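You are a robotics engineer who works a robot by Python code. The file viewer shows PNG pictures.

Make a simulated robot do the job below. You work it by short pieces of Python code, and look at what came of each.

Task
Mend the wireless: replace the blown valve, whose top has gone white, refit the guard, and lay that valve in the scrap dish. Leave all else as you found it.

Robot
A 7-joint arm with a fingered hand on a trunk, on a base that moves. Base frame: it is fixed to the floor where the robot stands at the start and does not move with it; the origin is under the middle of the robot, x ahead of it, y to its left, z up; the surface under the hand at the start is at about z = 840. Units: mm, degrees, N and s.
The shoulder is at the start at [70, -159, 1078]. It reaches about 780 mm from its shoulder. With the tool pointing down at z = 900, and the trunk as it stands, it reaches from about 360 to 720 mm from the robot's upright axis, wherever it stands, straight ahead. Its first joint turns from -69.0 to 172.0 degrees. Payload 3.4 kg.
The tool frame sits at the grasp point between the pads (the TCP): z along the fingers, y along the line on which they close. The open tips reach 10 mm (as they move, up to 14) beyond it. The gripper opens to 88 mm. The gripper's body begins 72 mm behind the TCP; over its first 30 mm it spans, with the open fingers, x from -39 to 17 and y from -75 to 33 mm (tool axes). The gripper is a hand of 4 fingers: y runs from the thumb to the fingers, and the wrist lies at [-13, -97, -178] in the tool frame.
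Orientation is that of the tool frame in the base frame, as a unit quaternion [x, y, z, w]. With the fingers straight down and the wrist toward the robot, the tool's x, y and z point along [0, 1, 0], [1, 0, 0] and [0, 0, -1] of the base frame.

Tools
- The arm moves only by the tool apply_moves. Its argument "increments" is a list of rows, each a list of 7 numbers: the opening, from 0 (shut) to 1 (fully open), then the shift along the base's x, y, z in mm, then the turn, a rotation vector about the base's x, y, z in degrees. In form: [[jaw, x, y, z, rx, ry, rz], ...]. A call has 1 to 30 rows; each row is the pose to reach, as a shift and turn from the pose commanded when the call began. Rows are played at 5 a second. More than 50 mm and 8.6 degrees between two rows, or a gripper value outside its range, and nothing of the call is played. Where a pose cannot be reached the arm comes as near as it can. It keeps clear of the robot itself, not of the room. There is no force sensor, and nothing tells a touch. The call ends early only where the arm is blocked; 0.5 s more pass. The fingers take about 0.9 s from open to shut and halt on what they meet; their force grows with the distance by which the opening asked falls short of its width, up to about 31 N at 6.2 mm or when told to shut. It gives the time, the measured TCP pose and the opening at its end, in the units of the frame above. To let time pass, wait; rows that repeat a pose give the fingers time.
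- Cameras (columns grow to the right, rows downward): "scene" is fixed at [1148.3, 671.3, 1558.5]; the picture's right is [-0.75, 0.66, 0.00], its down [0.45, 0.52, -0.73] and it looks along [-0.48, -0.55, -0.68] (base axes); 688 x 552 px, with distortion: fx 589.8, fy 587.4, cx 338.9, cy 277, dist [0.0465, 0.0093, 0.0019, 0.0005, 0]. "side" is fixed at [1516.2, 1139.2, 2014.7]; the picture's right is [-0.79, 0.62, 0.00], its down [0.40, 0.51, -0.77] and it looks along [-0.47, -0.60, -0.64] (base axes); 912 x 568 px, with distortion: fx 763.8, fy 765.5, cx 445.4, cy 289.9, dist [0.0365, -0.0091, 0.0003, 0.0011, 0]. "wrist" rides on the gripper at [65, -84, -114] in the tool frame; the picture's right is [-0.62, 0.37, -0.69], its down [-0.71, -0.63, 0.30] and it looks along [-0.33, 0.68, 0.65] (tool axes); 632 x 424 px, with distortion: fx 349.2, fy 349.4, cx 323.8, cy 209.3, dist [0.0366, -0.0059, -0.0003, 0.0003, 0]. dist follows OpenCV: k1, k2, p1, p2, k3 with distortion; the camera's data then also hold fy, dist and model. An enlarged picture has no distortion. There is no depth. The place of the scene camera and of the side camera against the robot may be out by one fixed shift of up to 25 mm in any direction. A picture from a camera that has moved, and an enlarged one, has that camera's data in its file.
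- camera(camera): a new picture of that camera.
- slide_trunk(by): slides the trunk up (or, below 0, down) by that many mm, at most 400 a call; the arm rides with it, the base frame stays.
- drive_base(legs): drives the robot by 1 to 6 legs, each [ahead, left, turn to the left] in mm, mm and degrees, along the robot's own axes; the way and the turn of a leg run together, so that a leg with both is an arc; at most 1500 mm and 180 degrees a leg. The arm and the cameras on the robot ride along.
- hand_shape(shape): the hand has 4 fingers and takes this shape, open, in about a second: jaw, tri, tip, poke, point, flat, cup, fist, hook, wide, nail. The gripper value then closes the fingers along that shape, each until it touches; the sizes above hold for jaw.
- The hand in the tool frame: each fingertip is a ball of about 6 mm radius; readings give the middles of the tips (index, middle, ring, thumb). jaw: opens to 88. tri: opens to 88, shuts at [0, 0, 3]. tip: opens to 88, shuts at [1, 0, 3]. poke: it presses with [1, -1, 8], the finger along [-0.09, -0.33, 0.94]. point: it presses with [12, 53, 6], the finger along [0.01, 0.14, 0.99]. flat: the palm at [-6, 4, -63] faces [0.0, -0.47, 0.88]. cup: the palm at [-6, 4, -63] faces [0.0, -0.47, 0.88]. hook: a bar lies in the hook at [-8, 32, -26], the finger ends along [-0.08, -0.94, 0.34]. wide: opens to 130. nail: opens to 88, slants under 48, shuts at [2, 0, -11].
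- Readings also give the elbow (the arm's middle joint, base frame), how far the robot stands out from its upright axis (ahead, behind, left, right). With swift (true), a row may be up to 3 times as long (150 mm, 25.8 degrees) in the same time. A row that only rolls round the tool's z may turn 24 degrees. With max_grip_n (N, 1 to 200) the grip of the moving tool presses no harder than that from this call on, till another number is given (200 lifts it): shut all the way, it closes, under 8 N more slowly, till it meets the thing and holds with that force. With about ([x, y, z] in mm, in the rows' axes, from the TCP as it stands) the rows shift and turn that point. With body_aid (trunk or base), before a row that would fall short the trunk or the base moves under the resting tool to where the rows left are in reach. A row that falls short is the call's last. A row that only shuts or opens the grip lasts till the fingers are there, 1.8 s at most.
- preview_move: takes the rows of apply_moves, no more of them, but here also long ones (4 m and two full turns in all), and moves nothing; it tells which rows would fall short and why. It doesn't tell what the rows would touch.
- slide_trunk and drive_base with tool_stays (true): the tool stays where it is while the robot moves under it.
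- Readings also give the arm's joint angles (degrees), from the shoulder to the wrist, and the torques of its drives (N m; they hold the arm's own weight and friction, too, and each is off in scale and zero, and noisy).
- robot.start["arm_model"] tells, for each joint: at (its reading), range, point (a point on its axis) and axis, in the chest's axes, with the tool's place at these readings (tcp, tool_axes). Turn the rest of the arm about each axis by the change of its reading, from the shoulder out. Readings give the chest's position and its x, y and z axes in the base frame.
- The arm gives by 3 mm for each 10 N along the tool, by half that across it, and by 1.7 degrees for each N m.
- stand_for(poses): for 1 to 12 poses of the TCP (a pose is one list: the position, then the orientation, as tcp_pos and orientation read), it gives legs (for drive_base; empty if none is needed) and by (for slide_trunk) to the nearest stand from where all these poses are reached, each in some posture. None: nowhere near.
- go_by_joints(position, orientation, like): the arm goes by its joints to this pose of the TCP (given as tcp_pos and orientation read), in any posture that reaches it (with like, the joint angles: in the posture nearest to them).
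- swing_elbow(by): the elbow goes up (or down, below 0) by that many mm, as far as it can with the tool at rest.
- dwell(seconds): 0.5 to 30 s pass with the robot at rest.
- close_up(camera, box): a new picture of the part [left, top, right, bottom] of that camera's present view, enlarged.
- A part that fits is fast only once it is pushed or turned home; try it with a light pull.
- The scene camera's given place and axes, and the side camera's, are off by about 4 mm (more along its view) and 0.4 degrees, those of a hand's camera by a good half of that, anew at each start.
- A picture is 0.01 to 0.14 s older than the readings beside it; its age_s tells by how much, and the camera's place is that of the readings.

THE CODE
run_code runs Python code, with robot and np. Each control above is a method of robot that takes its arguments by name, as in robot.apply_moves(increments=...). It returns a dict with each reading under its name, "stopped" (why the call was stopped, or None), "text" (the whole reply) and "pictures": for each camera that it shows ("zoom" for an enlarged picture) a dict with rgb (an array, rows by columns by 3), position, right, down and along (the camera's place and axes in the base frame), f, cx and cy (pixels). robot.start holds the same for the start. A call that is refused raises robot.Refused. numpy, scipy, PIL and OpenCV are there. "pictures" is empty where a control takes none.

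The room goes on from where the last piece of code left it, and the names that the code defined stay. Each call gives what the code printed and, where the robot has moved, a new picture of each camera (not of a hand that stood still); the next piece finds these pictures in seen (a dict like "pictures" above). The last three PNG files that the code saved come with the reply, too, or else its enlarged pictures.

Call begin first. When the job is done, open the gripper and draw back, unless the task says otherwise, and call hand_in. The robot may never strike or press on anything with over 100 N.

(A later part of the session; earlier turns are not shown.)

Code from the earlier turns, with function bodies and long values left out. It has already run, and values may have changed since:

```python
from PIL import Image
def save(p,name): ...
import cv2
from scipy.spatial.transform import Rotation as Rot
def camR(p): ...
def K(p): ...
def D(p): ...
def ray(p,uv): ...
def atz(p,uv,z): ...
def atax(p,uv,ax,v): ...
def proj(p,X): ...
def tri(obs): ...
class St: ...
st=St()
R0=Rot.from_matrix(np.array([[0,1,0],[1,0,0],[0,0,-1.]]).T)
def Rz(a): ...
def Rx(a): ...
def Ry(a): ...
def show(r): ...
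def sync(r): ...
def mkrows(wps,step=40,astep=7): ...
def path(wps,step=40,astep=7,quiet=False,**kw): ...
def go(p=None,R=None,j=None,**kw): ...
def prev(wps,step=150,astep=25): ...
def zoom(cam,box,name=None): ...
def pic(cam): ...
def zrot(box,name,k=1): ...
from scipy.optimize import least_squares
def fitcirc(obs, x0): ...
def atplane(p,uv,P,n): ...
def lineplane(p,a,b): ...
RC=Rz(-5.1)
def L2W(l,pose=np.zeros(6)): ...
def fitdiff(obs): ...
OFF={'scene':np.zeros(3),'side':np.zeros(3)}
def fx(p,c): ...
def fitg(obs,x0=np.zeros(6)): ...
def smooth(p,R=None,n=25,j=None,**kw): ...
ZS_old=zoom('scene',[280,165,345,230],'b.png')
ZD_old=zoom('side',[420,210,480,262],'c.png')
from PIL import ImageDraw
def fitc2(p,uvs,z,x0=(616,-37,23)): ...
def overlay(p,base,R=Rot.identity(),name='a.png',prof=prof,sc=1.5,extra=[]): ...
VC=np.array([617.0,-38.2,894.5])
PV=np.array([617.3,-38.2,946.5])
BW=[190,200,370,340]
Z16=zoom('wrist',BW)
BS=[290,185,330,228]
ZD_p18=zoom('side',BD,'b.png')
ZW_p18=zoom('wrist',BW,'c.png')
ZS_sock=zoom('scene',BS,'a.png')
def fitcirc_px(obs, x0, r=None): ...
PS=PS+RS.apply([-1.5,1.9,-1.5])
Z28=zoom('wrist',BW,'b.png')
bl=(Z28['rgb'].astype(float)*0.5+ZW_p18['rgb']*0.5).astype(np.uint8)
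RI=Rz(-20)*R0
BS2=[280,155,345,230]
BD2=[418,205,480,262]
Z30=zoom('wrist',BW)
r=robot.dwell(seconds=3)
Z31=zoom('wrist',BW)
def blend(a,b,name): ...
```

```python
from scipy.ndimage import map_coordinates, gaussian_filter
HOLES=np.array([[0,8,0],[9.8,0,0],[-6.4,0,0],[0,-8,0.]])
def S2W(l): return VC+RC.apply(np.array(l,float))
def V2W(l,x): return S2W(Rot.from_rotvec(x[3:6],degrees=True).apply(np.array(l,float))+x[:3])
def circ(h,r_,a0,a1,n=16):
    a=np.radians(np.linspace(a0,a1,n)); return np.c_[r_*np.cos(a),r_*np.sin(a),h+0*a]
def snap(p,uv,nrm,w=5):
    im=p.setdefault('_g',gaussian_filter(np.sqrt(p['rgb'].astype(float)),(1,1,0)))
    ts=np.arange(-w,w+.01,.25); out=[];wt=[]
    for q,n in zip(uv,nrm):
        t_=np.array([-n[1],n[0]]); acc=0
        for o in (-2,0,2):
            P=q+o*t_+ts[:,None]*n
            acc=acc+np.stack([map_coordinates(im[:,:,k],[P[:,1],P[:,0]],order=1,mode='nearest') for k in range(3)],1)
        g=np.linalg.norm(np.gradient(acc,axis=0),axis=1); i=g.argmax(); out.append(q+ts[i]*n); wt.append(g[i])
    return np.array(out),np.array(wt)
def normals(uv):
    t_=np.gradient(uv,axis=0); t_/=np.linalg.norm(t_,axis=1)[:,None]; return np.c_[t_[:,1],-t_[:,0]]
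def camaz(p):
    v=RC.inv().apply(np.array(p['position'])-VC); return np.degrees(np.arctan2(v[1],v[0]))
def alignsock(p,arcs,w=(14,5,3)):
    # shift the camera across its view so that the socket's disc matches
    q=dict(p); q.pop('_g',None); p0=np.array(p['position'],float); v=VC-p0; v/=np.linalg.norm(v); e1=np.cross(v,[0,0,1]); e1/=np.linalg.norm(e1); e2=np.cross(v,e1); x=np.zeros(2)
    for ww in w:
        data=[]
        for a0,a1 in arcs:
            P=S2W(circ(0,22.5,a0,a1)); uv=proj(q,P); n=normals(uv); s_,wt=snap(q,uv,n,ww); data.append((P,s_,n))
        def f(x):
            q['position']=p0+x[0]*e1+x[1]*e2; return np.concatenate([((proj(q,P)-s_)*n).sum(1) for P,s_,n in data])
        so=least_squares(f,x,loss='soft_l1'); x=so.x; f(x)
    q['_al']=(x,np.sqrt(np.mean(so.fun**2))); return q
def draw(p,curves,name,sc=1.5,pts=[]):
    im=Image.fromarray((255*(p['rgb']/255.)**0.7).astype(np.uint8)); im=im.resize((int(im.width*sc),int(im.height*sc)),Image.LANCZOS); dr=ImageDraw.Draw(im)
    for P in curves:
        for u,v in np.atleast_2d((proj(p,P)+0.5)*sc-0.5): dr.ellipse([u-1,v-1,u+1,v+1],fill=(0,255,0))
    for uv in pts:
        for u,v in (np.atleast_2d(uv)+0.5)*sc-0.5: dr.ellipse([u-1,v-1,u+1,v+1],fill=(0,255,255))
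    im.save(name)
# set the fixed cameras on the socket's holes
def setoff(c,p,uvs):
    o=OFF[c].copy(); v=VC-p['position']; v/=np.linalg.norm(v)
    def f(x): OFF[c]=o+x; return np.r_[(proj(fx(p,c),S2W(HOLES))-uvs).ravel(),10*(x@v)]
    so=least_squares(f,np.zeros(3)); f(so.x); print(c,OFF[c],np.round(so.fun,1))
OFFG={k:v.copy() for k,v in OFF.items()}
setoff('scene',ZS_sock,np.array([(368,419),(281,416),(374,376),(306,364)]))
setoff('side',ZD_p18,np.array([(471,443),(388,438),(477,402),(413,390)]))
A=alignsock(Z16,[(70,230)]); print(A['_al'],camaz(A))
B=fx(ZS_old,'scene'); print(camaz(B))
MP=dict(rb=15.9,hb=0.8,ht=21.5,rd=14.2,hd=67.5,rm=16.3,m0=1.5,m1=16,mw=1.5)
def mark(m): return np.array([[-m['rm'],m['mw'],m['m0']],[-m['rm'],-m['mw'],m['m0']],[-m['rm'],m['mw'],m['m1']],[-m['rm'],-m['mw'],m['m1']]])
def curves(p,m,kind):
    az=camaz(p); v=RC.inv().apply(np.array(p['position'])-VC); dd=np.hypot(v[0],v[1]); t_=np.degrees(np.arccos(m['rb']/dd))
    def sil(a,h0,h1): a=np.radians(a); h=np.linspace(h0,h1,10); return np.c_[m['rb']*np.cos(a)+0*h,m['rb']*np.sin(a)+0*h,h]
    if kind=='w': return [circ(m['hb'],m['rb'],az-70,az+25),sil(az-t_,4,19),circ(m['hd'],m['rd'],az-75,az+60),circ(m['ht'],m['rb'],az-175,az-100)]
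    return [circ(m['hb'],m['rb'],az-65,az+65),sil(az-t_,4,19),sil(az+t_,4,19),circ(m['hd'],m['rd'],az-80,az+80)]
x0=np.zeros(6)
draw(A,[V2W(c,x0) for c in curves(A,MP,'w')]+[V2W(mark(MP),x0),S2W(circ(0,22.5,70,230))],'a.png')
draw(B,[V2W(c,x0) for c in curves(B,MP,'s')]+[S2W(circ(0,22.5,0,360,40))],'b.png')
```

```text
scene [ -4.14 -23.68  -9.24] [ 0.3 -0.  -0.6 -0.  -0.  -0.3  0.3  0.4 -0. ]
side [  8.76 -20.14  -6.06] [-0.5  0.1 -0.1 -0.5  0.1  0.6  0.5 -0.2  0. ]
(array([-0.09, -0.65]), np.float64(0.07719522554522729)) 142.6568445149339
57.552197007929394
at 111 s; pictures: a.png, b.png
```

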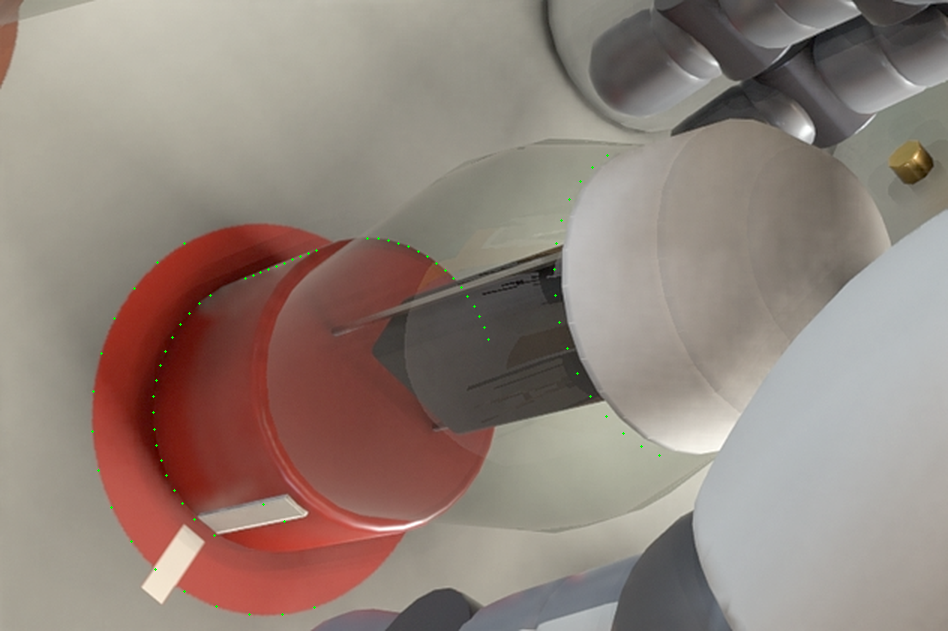

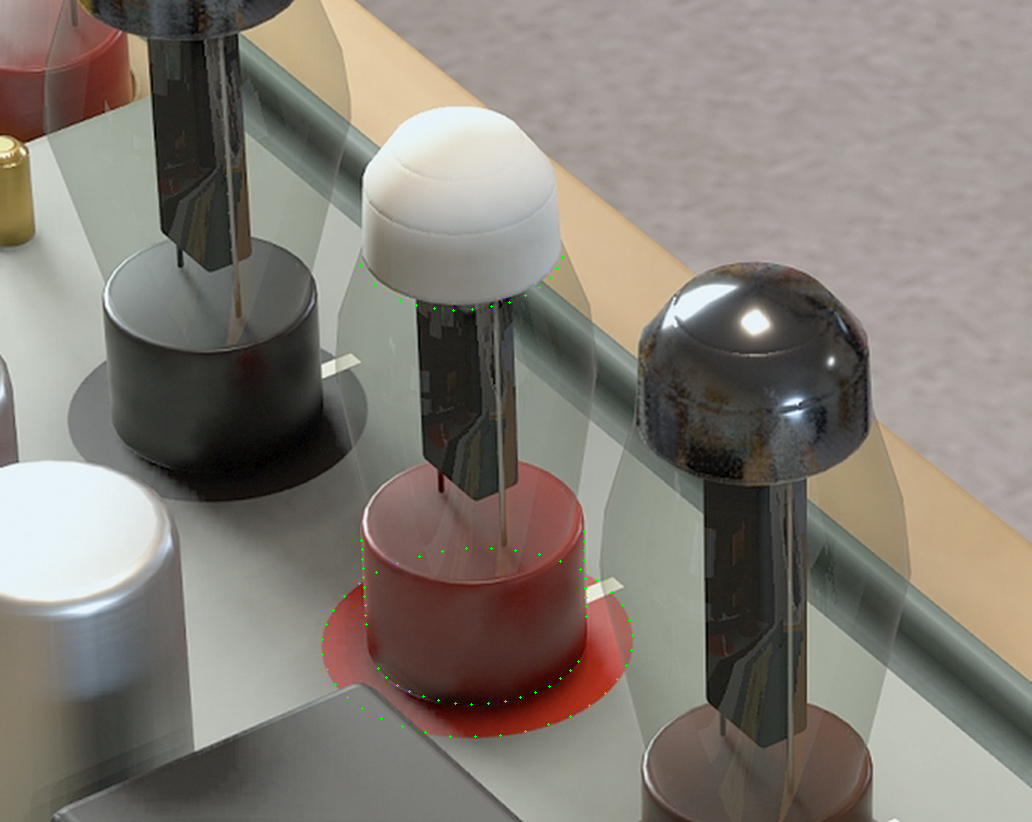

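```python
def curves(p,m,kind):
    az=camaz(p); v=RC.inv().apply(np.array(p['position'])-VC); dd=np.hypot(v[0],v[1]); t_=np.degrees(np.arccos(15.9/dd))
    def sil(a,h0,h1): a=np.radians(a); h=np.linspace(h0,h1,10); return np.c_[m['rb']*np.cos(a)+0*h,m['rb']*np.sin(a)+0*h,h]
    if kind=='w': return [circ(m['hb'],m['rb'],az-70,az+20),sil(az-t_,4,19),circ(m['hd'],m['rd'],az-75,az+60),circ(m['ht'],m['rb'],az-140,az-100,8)]
    return [circ(m['hb'],m['rb'],az-65,az+65),sil(az-t_,4,19),sil(az+t_,4,19),circ(m['hd'],m['rd'],az-80,az+80)]
def gather(views,m,x,w):
    data=[]
    for p,kind in views:
        for i,c in enumerate(curves(p,m,kind)):
            uv=proj(p,V2W(c,x)); n=normals(uv); s_,wt=snap(p,uv,n,w); data.append((p,kind,i,s_,n))
    return data
def resid(data,m,x):
    return np.concatenate([((proj(p,V2W(curves(p,m,k)[i],x))-s_)*n).sum(1) for p,k,i,s_,n in data])
MP.update(hd=68.7,rd=13.9,rb=15.7)
keys=['rb','hb','ht','rd','hd']; Cc=fx(ZD_old,'side')
for w in (5,3,2):
    data=gather([(A,'w'),(B,'s'),(Cc,'s')],MP,np.zeros(6),w)
    so=least_squares(lambda v:resid(data,{**MP,**dict(zip(keys,v))},np.zeros(6)),[MP[k] for k in keys],loss='soft_l1',f_scale=0.5); MP.update(zip(keys,so.x))
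print(MP,np.sqrt(np.mean(so.fun**2)))
mk=np.array([(133,344),(146,355),(192,330),(205,343)]); k2=['rm','m0','m1','mw']
so=least_squares(lambda v:(proj(A,V2W(mark({**MP,**dict(zip(k2,v))}),np.zeros(6)))-mk).ravel(),[MP[k] for k in k2]); MP.update(zip(k2,so.x)); print(so.x,so.fun)
def fitv(views,x,pts=[],ws=(10,6,3,2)):
    x=np.array(x,float)
    for w in ws:
        data=gather(views,MP,x,w)
        def f(x): return np.concatenate([resid(data,MP,x)]+[2*(proj(p,V2W(l,x))-np.array(uv)).ravel() for p,l,uv in pts]+[[0.001*x[5]]])
        so=least_squares(f,x,loss='soft_l1',f_scale=0.7); x=so.x
    print('pose',x,'rms',round(np.sqrt(np.mean(so.fun**2)),2),'tip centre',(Rot.from_rotvec(x[3:],degrees=True).apply([0,0,-14])+x[:3]))
    for p,l,uv in pts: print('  pts res',(proj(p,V2W(l,x))-np.array(uv)).ravel())
    return x
fitv([(A,'w'),(B,'s'),(Cc,'s')],np.zeros(6),[(A,mark(MP),mk)])
BW2=[165,190,375,350]
def shots():
    a=alignsock(zoom('wrist',BW2),[(80,215)]); print(a['_al'])
    return a,fx(zoom('scene',BS2),'scene'),fx(zoom('side',BD2),'side'),fx(zoom('scene',BS),'scene')
a,b,c_,b2=shots()
x=fitv([(a,'w'),(b,'s'),(c_,'s')],[0,0,24,0,0,0],[(a,mark(MP),[(191,326),(204,336),(242,313),(256,324)])],ws=(14,10,6,3,2))
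PINS=HOLES+[0,0,-14]
draw(a,[V2W(c,x) for c in curves(a,MP,'w')]+[V2W(mark(MP),x),S2W(HOLES)],'a.png')
draw(b,[V2W(c,x) for c in curves(b,MP,'s')]+[V2W(PINS,x)],'b.png')
draw(b2,[V2W(c,x) for c in curves(b2,MP,'s')]+[V2W(PINS,x),S2W(HOLES)],'c.png')
```

```text
{'rb': np.float64(15.913055851708291), 'hb': np.float64(0.40351095603751524), 'ht': np.float64(21.559655647344584), 'rd': np.float64(13.759924981234573), 'hd': np.float64(68.1302301013769), 'rm': 16.3, 'm0': 1.5, 'm1': 16, 'mw': 1.5} 1.0034975344494241
[15.94  2.21 20.28  1.5 ] [-0.1  -0.46 -0.06 -0.28 -0.24  0.8   0.39 -0.12]
pose [ 0.    0.07  0.05  0.01 -0.04  0.25] rms 0.98 tip centre [  0.01   0.08 -13.95]
  pts res [-0.01 -0.47  0.07 -0.35 -0.18  0.86  0.5  -0.13]
(array([-0.09, -1.48]), np.float64(0.7884380480696117))
pose [ 0.58  3.33 27.19 -0.88  0.79 -5.87] rms 0.88 tip centre [ 0.38  3.13 13.19]
  pts res [-0.34  2.03 -0.48 -0.38  0.92  1.92  0.32 -0.83]
at 111 s; pictures: a.png, b.png, c.png
```

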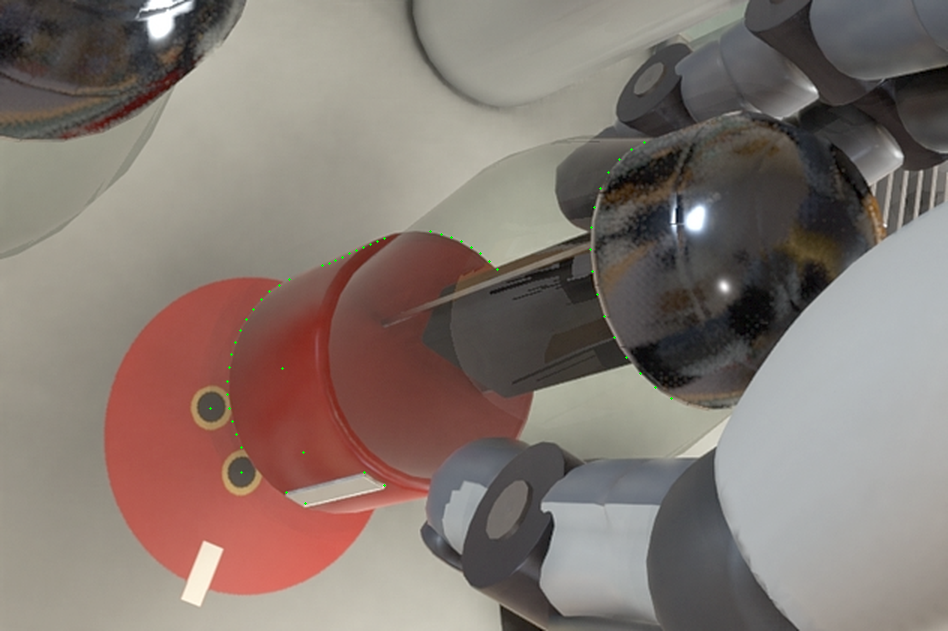

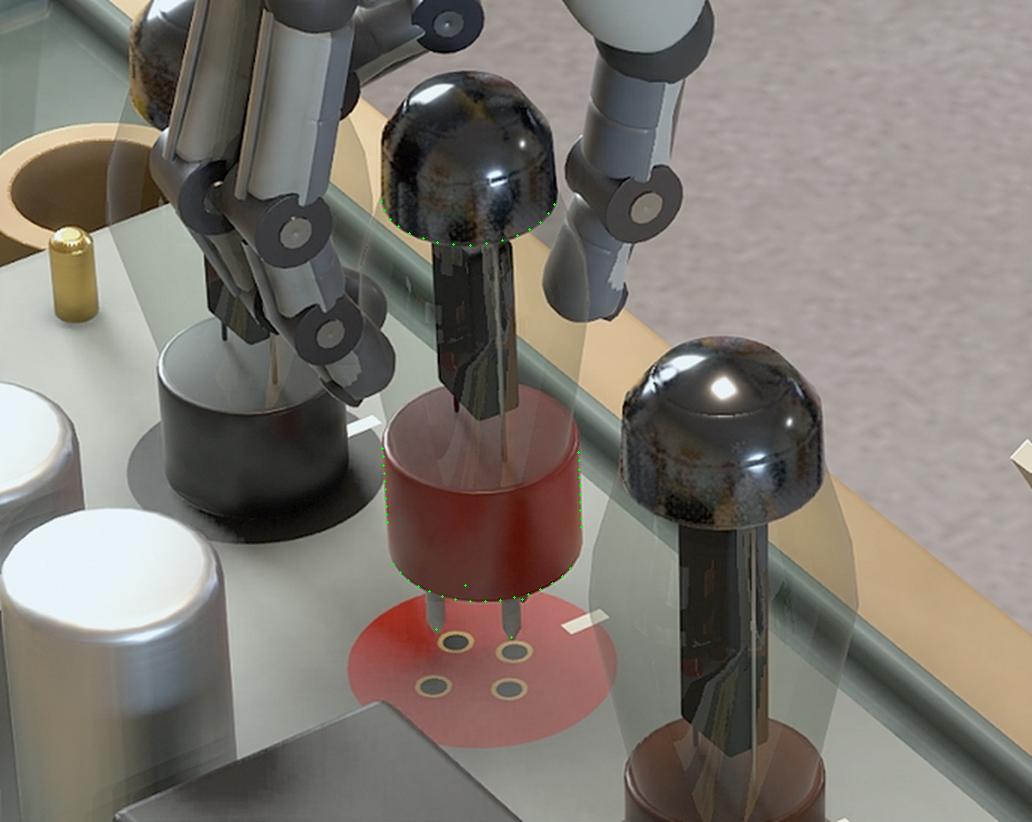

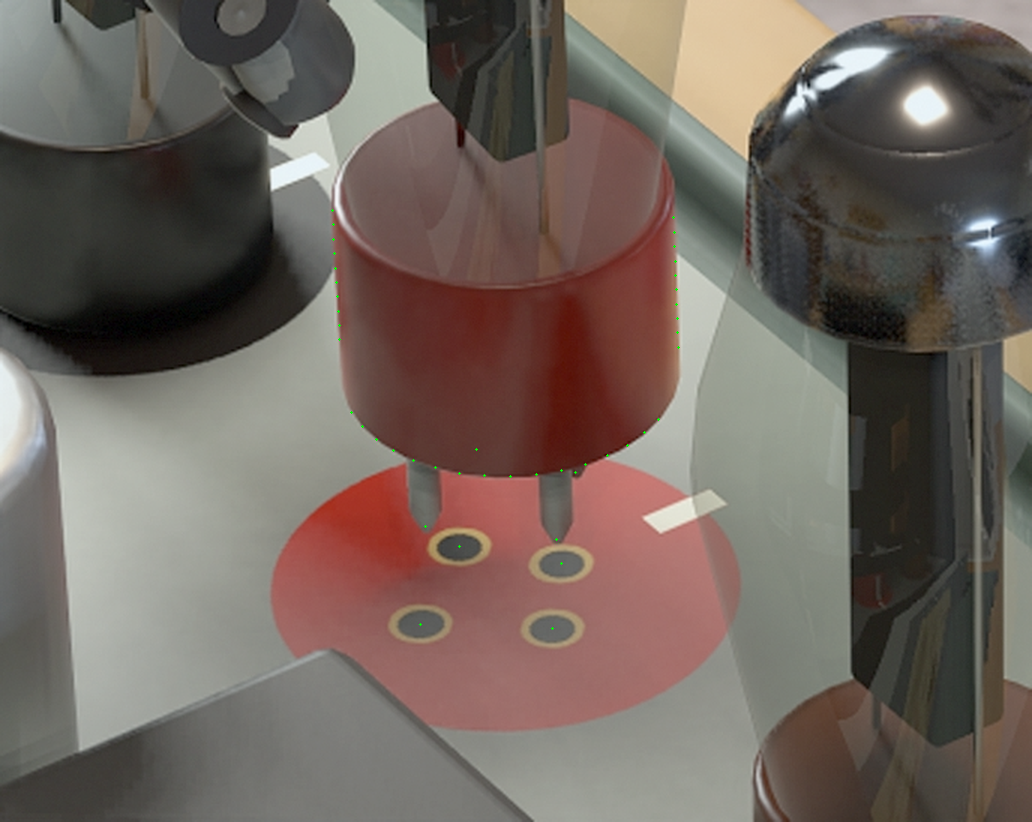

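```python
def correct(x,h,frac=1.0,**kw):
    Rv=RC*Rot.from_rotvec(x[3:]*frac,degrees=True)*RC.inv(); pv=S2W(x[:3]); pt=S2W([x[0]*(1-frac),x[1]*(1-frac),h])
    return go(pt+Rv.inv().apply(st.pos-pv),Rv.inv()*st.R,**kw)
mkuv=proj(a,V2W(mark(MP),x))
r=correct(x,17.5,step=3,astep=1.5); robot.dwell(seconds=1.5)
def marksnap(p,x):
    # corners of the white mark, from its blob
    uv=proj(p,V2W(mark(MP),x)); c=uv.mean(0); im=p['rgb'].astype(int)
    m=((im[:,:,1]>0.62*im[:,:,0])&(im[:,:,1]>70)).astype(np.uint8); n,lab,stt,cen=cv2.connectedComponentsWithStats(m)
    i=min([i for i in range(1,n) if 200<stt[i,4]<2500],key=lambda i:np.linalg.norm(cen[i]-c)); return cen[i],stt[i,4]
print(marksnap(A,np.zeros(6)),proj(A,V2W(mark(MP),np.zeros(6))).mean(0)); print(marksnap(a,x),mkuv.mean(0))
a,b,c_,b2=shots(); x=np.array([0,0,17.5,0,0,0.])
cen,ar=marksnap(a,x); print(cen,ar)
x=fitv([(a,'w'),(b,'s'),(c_,'s')],x,[(a,mark(MP).mean(0),cen)])
def drawall():
    draw(a,[V2W(c,x) for c in curves(a,MP,'w')]+[V2W(mark(MP),x),S2W(HOLES)],'a.png')
    draw(b2,[V2W(c,x) for c in curves(b2,MP,'s')]+[V2W(PINS,x),S2W(HOLES)],'c.png')
drawall()
```

```text
t 111.9 pos [614.6, -42.3, 960.6] rv [  1.14  -0.49 -14.29] open 26.1 stop None 
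   q [105.1, 21.9, 59.9, 83.5, 67.1, 59.0, -92.3] elbow [332.6, -239.6, 1237.6] 
   tq [8.85, 0.39, 4.97, -1.95, -0.29, -0.2, 0.07]
(array([168.56, 342.86]), np.int32(1063)) [169.   342.99]
(array([223.36, 326.72]), np.int32(796)) [223.36 325.44]
(array([-0.3 , -1.33]), np.float64(0.5161928598271108))
[228.07 329.64] 776
pose [-0.88 -2.02 16.91 -1.04 -0.25  0.31] rms 0.93 tip centre [-0.82 -2.28  2.91]
  pts res [ 0.17 -0.23]
at 113 s; pictures: scene, wrist, side, a.png, c.png
```

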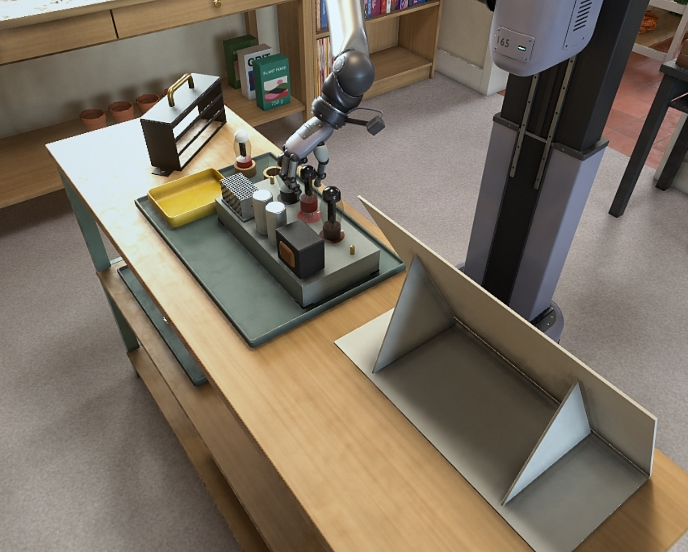

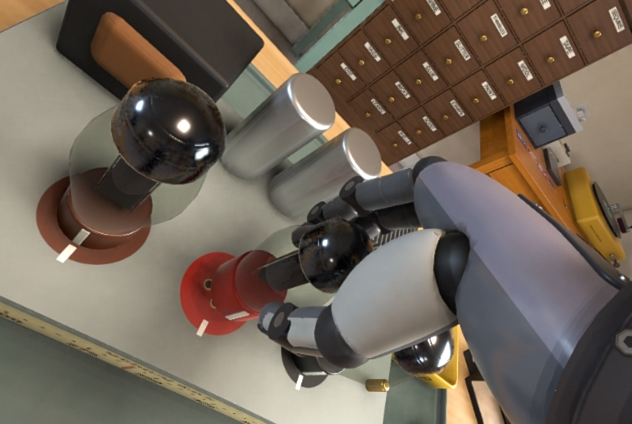

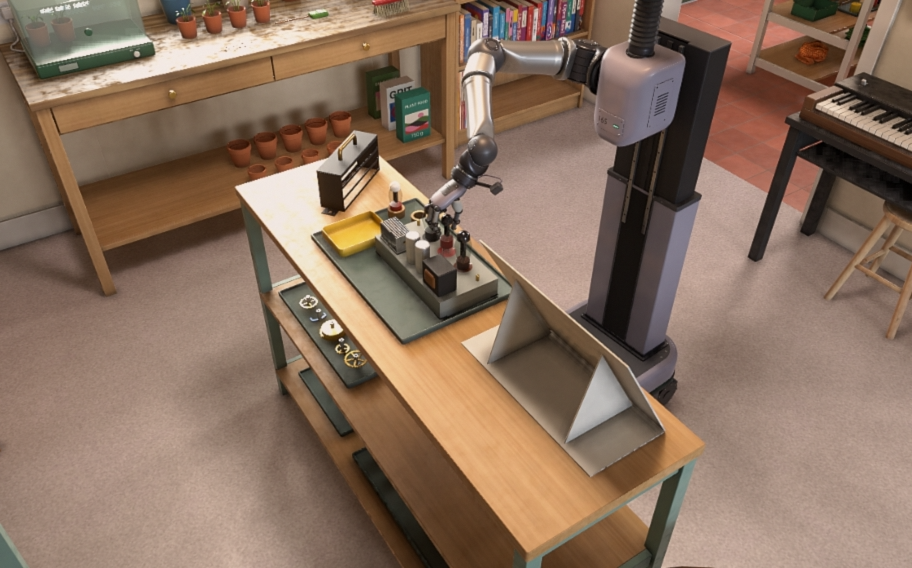

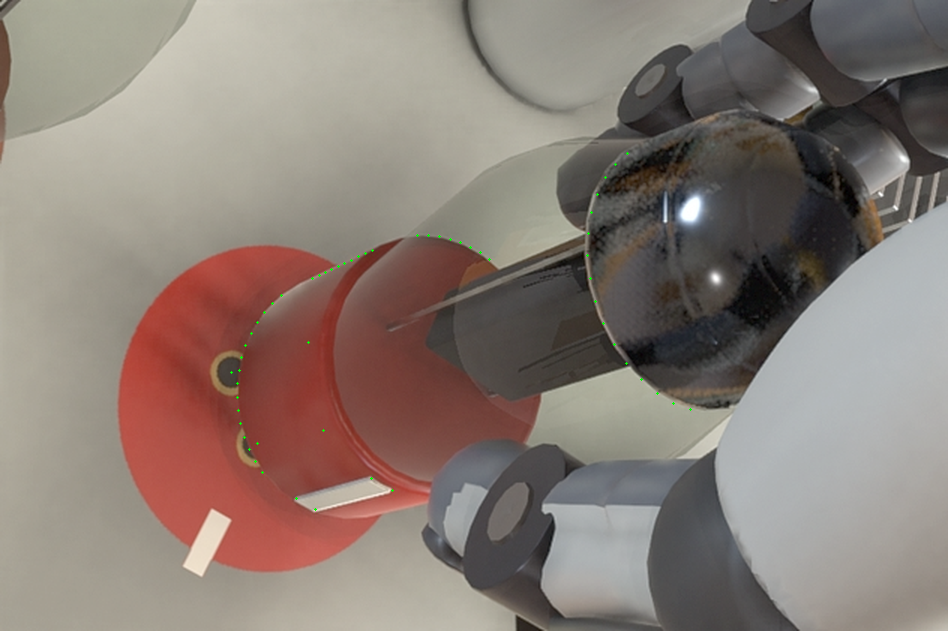

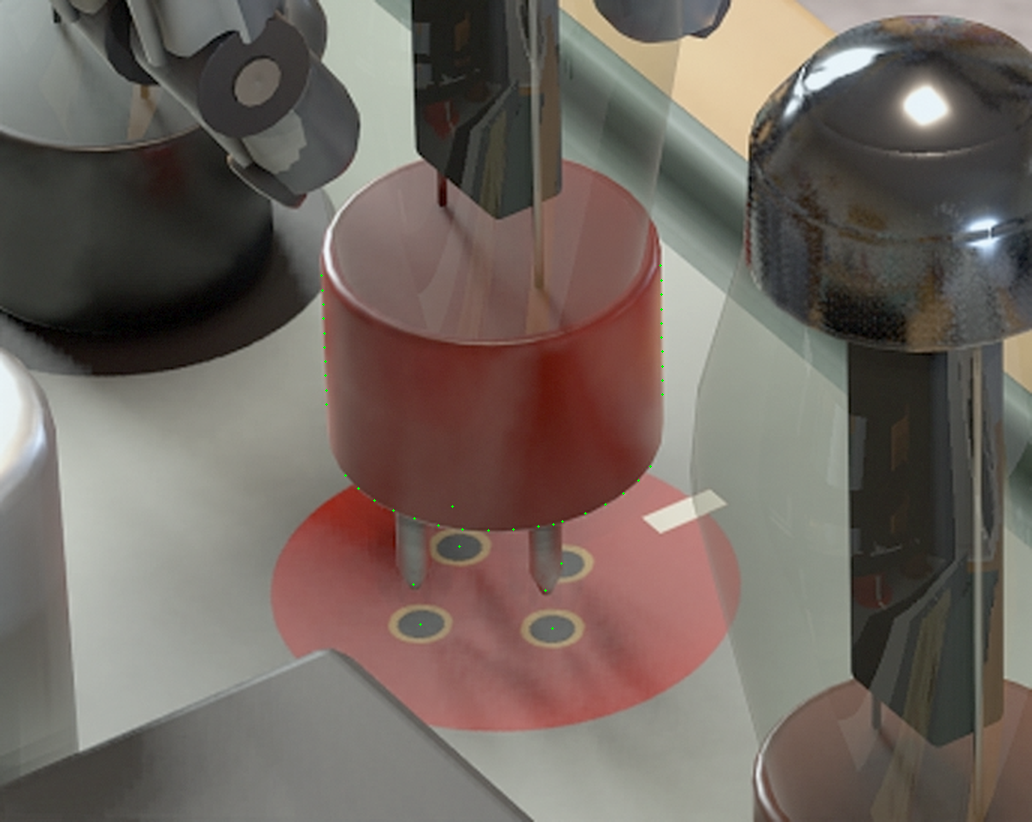

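```python
def tipc(x): return Rot.from_rotvec(x[3:],degrees=True).apply([0,0,-14])+x[:3]
def measure(x):
    global a,b,c_,b2
    a,b,c_,b2=shots(); cen,ar=marksnap(a,x)
    return fitv([(a,'w'),(b,'s'),(c_,'s')],x,[(a,mark(MP).mean(0),cen)])
t_=tipc(x); dl=np.array([-t_[0],-t_[1],2.0-t_[2]]); r=go(st.pos+RC.apply(dl),step=0.8); robot.dwell(seconds=1.5)
x[:3]+=dl; x=measure(x); drawall()
```

```text
t 114.6 pos [617.2, -40.4, 960.4] rv [  1.14  -0.49 -14.06] open 26.1 stop None 
   q [104.9, 21.4, 59.9, 82.9, 67.3, 58.9, -92.5] elbow [332.2, -240.3, 1237.8] 
   tq [8.91, -0.12, 5.27, -2.13, -0.23, -0.1, 0.12]
(array([-0.98,  0.11]), np.float64(0.4080631785991885))
pose [ 0.12  0.56 16.73 -1.01 -0.26  0.31] rms 0.87 tip centre [0.19 0.31 2.73]
  pts res [ 0.08 -0.08]
at 116 s; pictures: scene, wrist, side, a.png, c.png
```

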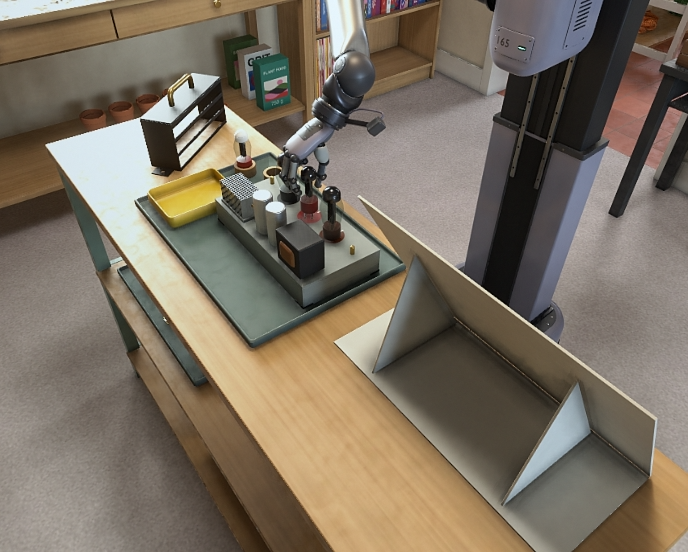

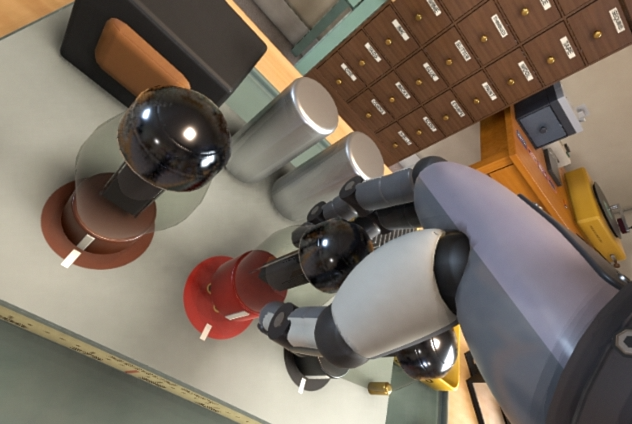

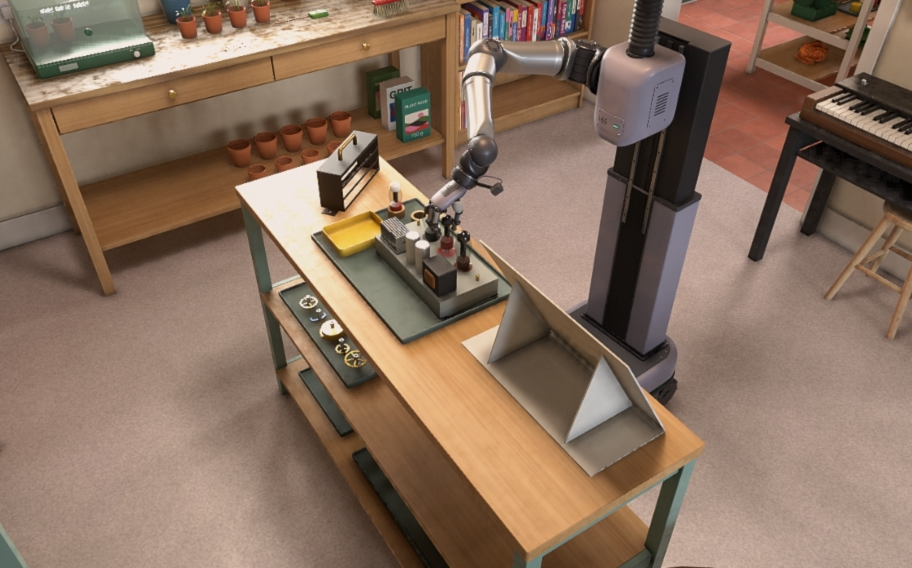

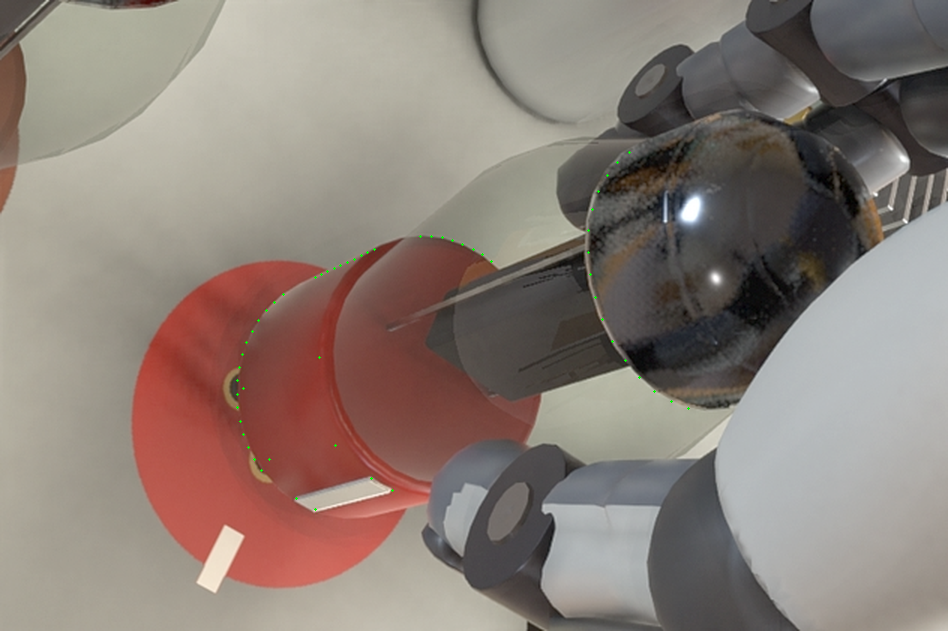

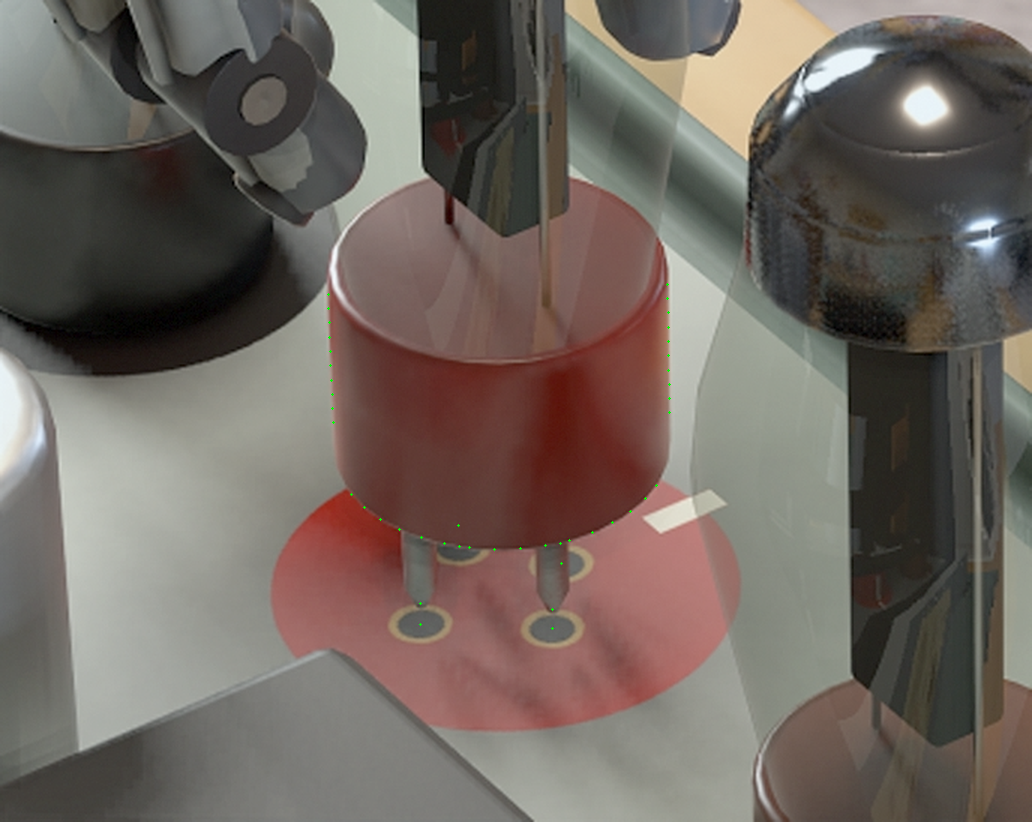

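```python
dl=np.array([-0.15,-0.35,-8.0]); r=go(st.pos+RC.apply(dl),step=0.8); robot.dwell(seconds=1.0)
x[:3]+=dl; x=measure(x); drawall()
```

```text
t 118.4 pos [617.4, -38.9, 952.8] rv [  1.14  -0.49 -14.06] open 26.1 stop None 
   q [104.2, 21.2, 59.5, 82.8, 66.5, 58.4, -91.6] elbow [333.6, -235.3, 1234.4] 
   tq [9.15, 0.29, 4.89, -1.76, -0.28, -0.17, 0.15]
(array([-0.03, -0.62]), np.float64(0.5218309817278156))
pose [-0.14  0.12  8.56 -1.07 -0.09  0.47] rms 0.93 tip centre [-0.12 -0.14 -5.43]
  pts res [ 0.18 -0.09]
at 119 s; pictures: scene, wrist, side, a.png, c.png
```

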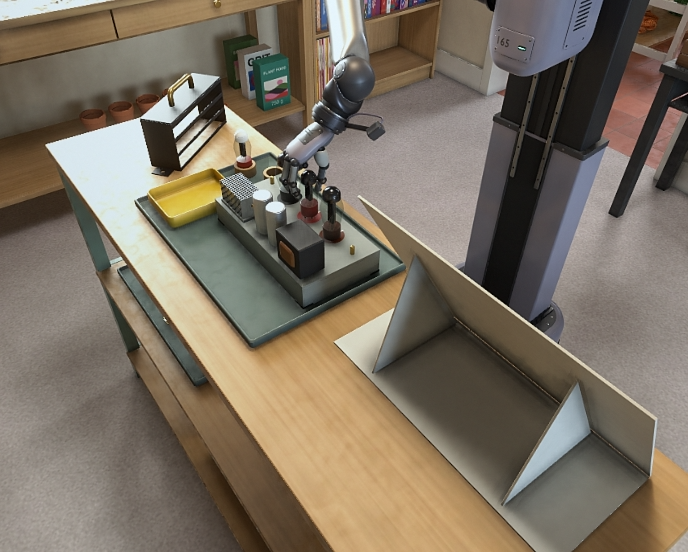

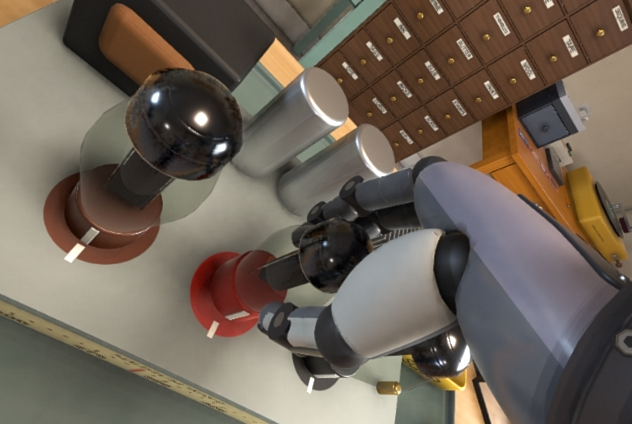

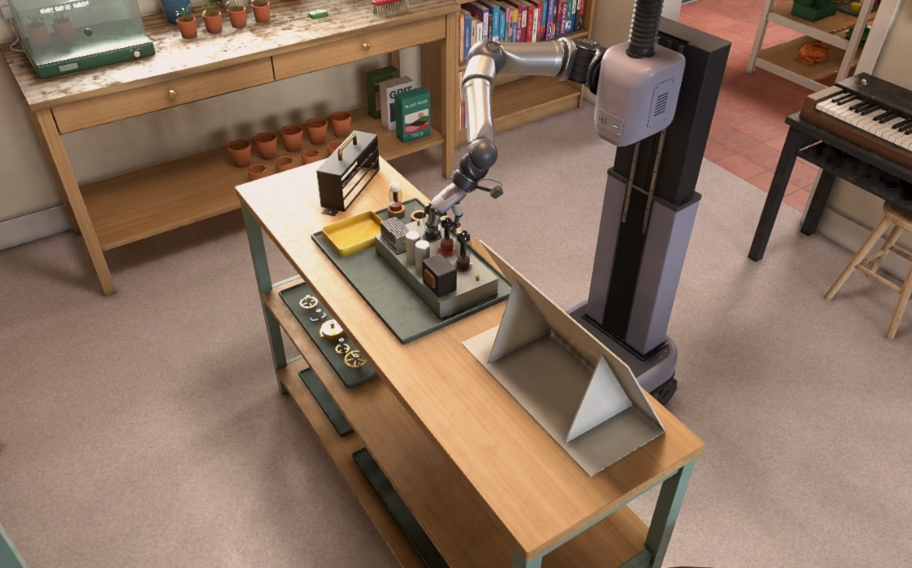

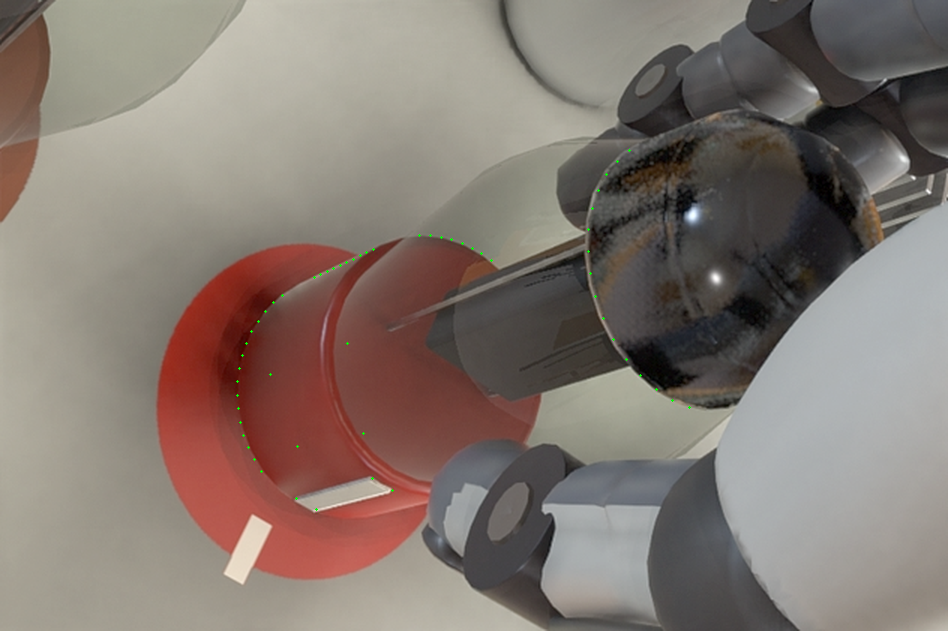

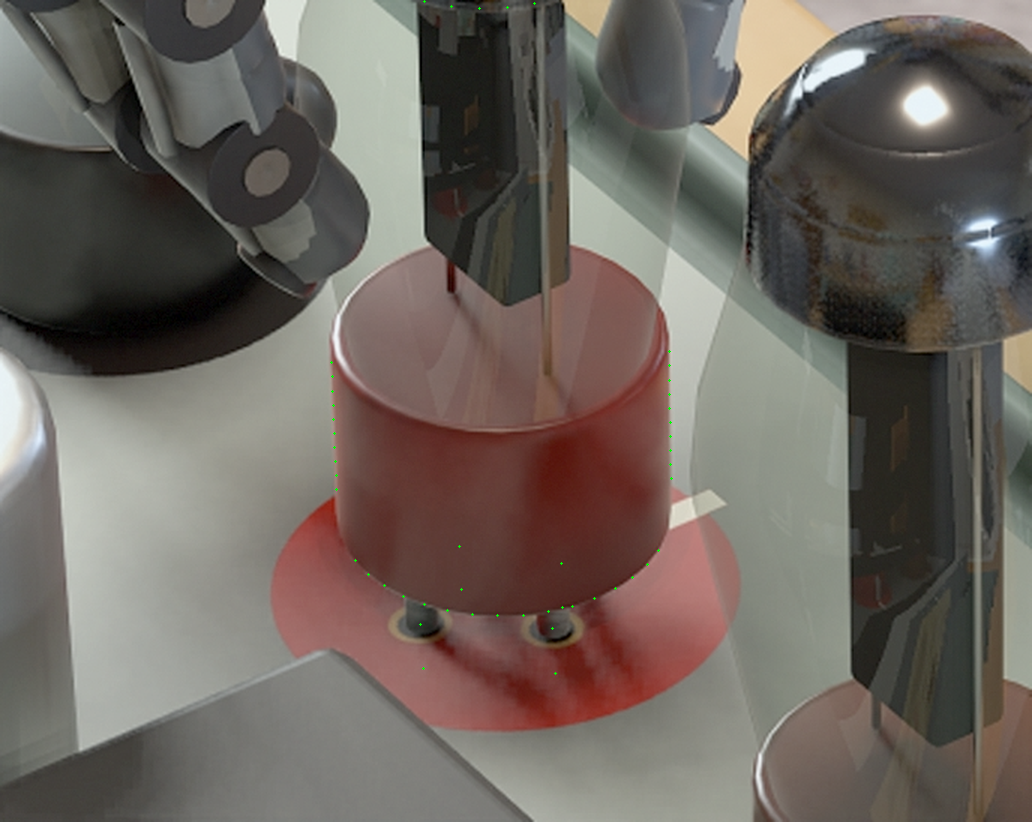

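```python
r=path([(st.pos+RC.apply([0.1,-0.8,-3]),None,None),(st.pos+RC.apply([0.1,-0.9,-9.5]),None,None)],step=0.8); robot.dwell(seconds=1.0); print(r['fingertips'])
x=measure(np.array([0,0,1.0,0,0,0])); drawall()
```

```text
t 122.1 pos [615.5, -40.2, 946.7] rv [  1.22  -0.57 -13.97] open 23.8 stop None 
   q [103.5, 21.1, 59.0, 82.3, 65.8, 57.6, -91.2] elbow [333.9, -238.9, 1232.2] 
   tq [6.1, -0.35, 2.73, -1.28, 0.29, -0.21, 0.0]
[[7.1, 18.9, 2.9], [-7.5, 16.2, 2.8], [-21.3, -4.4, -54.8], [-2.4, -20.8, 1.6]]
(array([-0.71, -0.39]), np.float64(0.7700948926188228))
pose [ 0.06  0.16  3.97 -0.14 -0.3   1.92] rms 0.95 tip centre [  0.13   0.13 -10.03]
  pts res [ 0.25 -0.48]
at 123 s; pictures: scene, wrist, side, a.png, c.png
```

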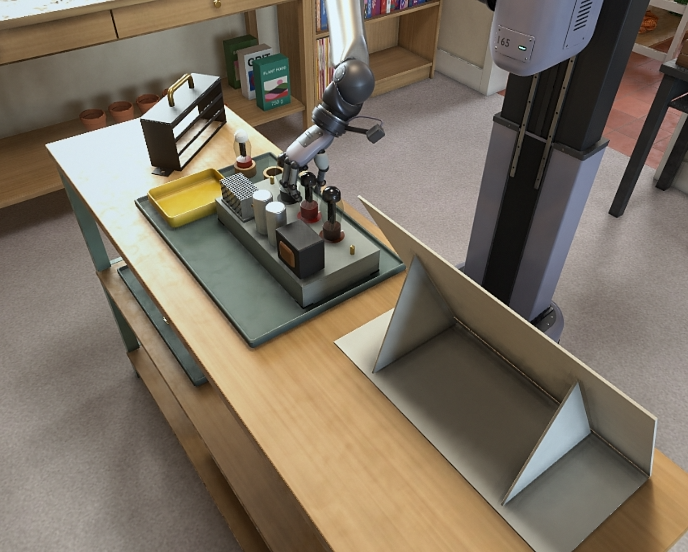

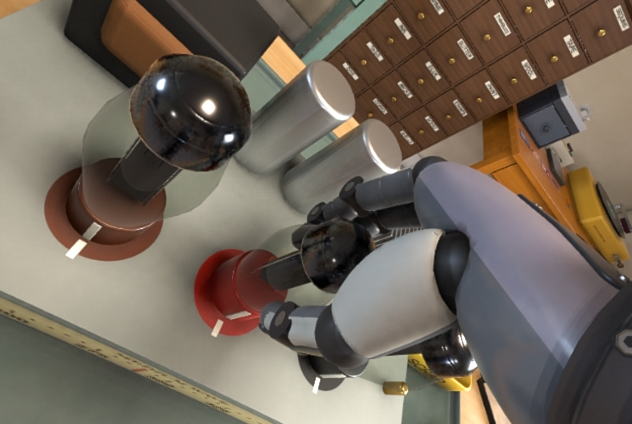

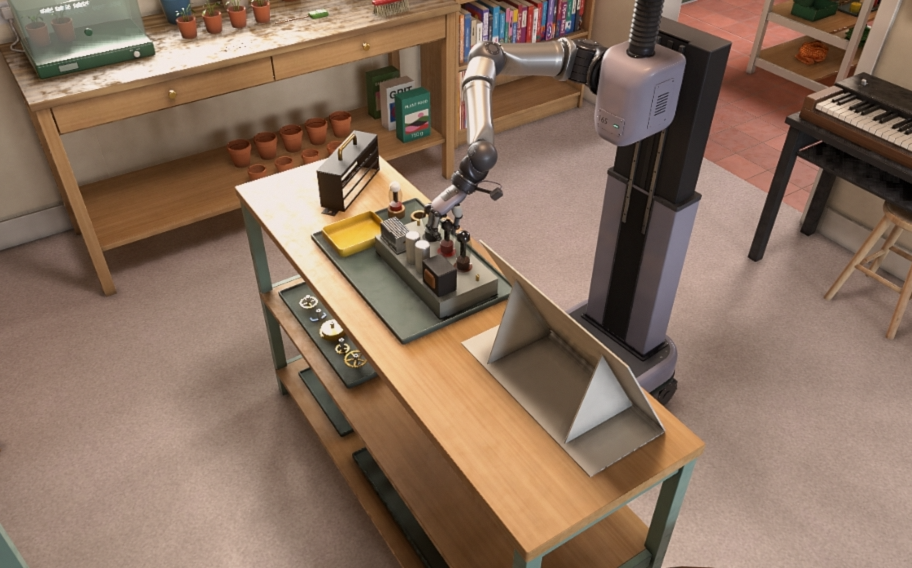

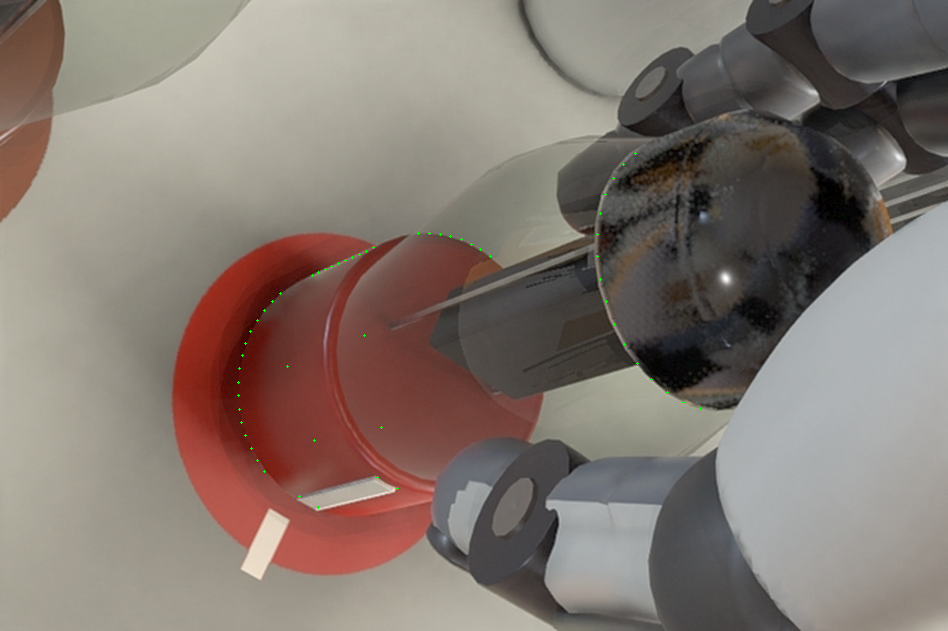

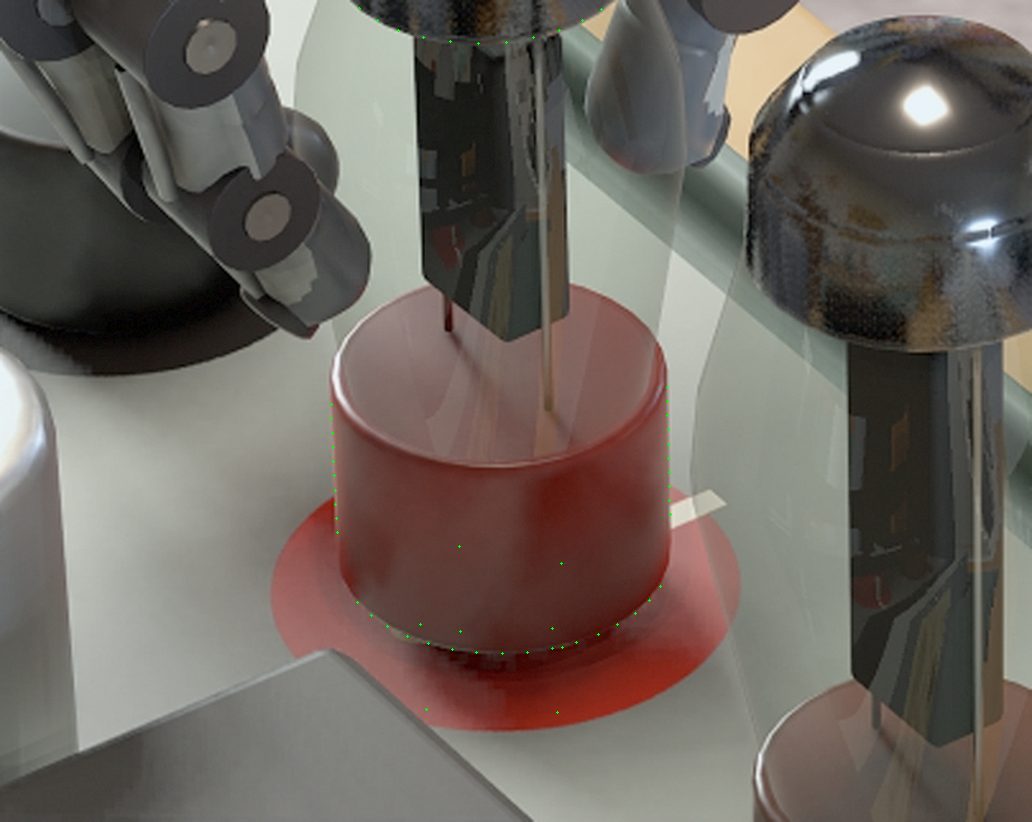

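```python
r=go(st.pos+[0,0,-3],Rz(-1)*st.R,step=0.6,max_grip_n=23); robot.dwell(seconds=1.0); print(r['fingertips'])
x=measure(np.array([0,0,1.5,0,0,0])); drawall()
```

```text
t 124.2 pos [617.3, -40.7, 944.9] rv [  1.14  -0.81 -14.79] open 23.1 stop None 
   q [103.3, 20.7, 59.0, 82.0, 65.7, 58.0, -90.5] elbow [335.8, -234.2, 1233.1] 
   tq [5.25, -0.53, 2.0, -1.22, 0.31, -0.02, 0.09]
[[6.8, 18.1, 3.0], [-7.8, 15.1, 2.0], [-21.3, -4.4, -54.8], [0.3, -21.9, 2.2]]
(array([0.25, 0.07]), np.float64(0.20458207347933105))
pose [ 0.07  0.24  3.42 -0.76 -0.4  -0.16] rms 0.86 tip centre [  0.16   0.05 -10.58]
  pts res [ 0.22 -0.42]
at 125 s; pictures: scene, wrist, side, a.png, c.png
```

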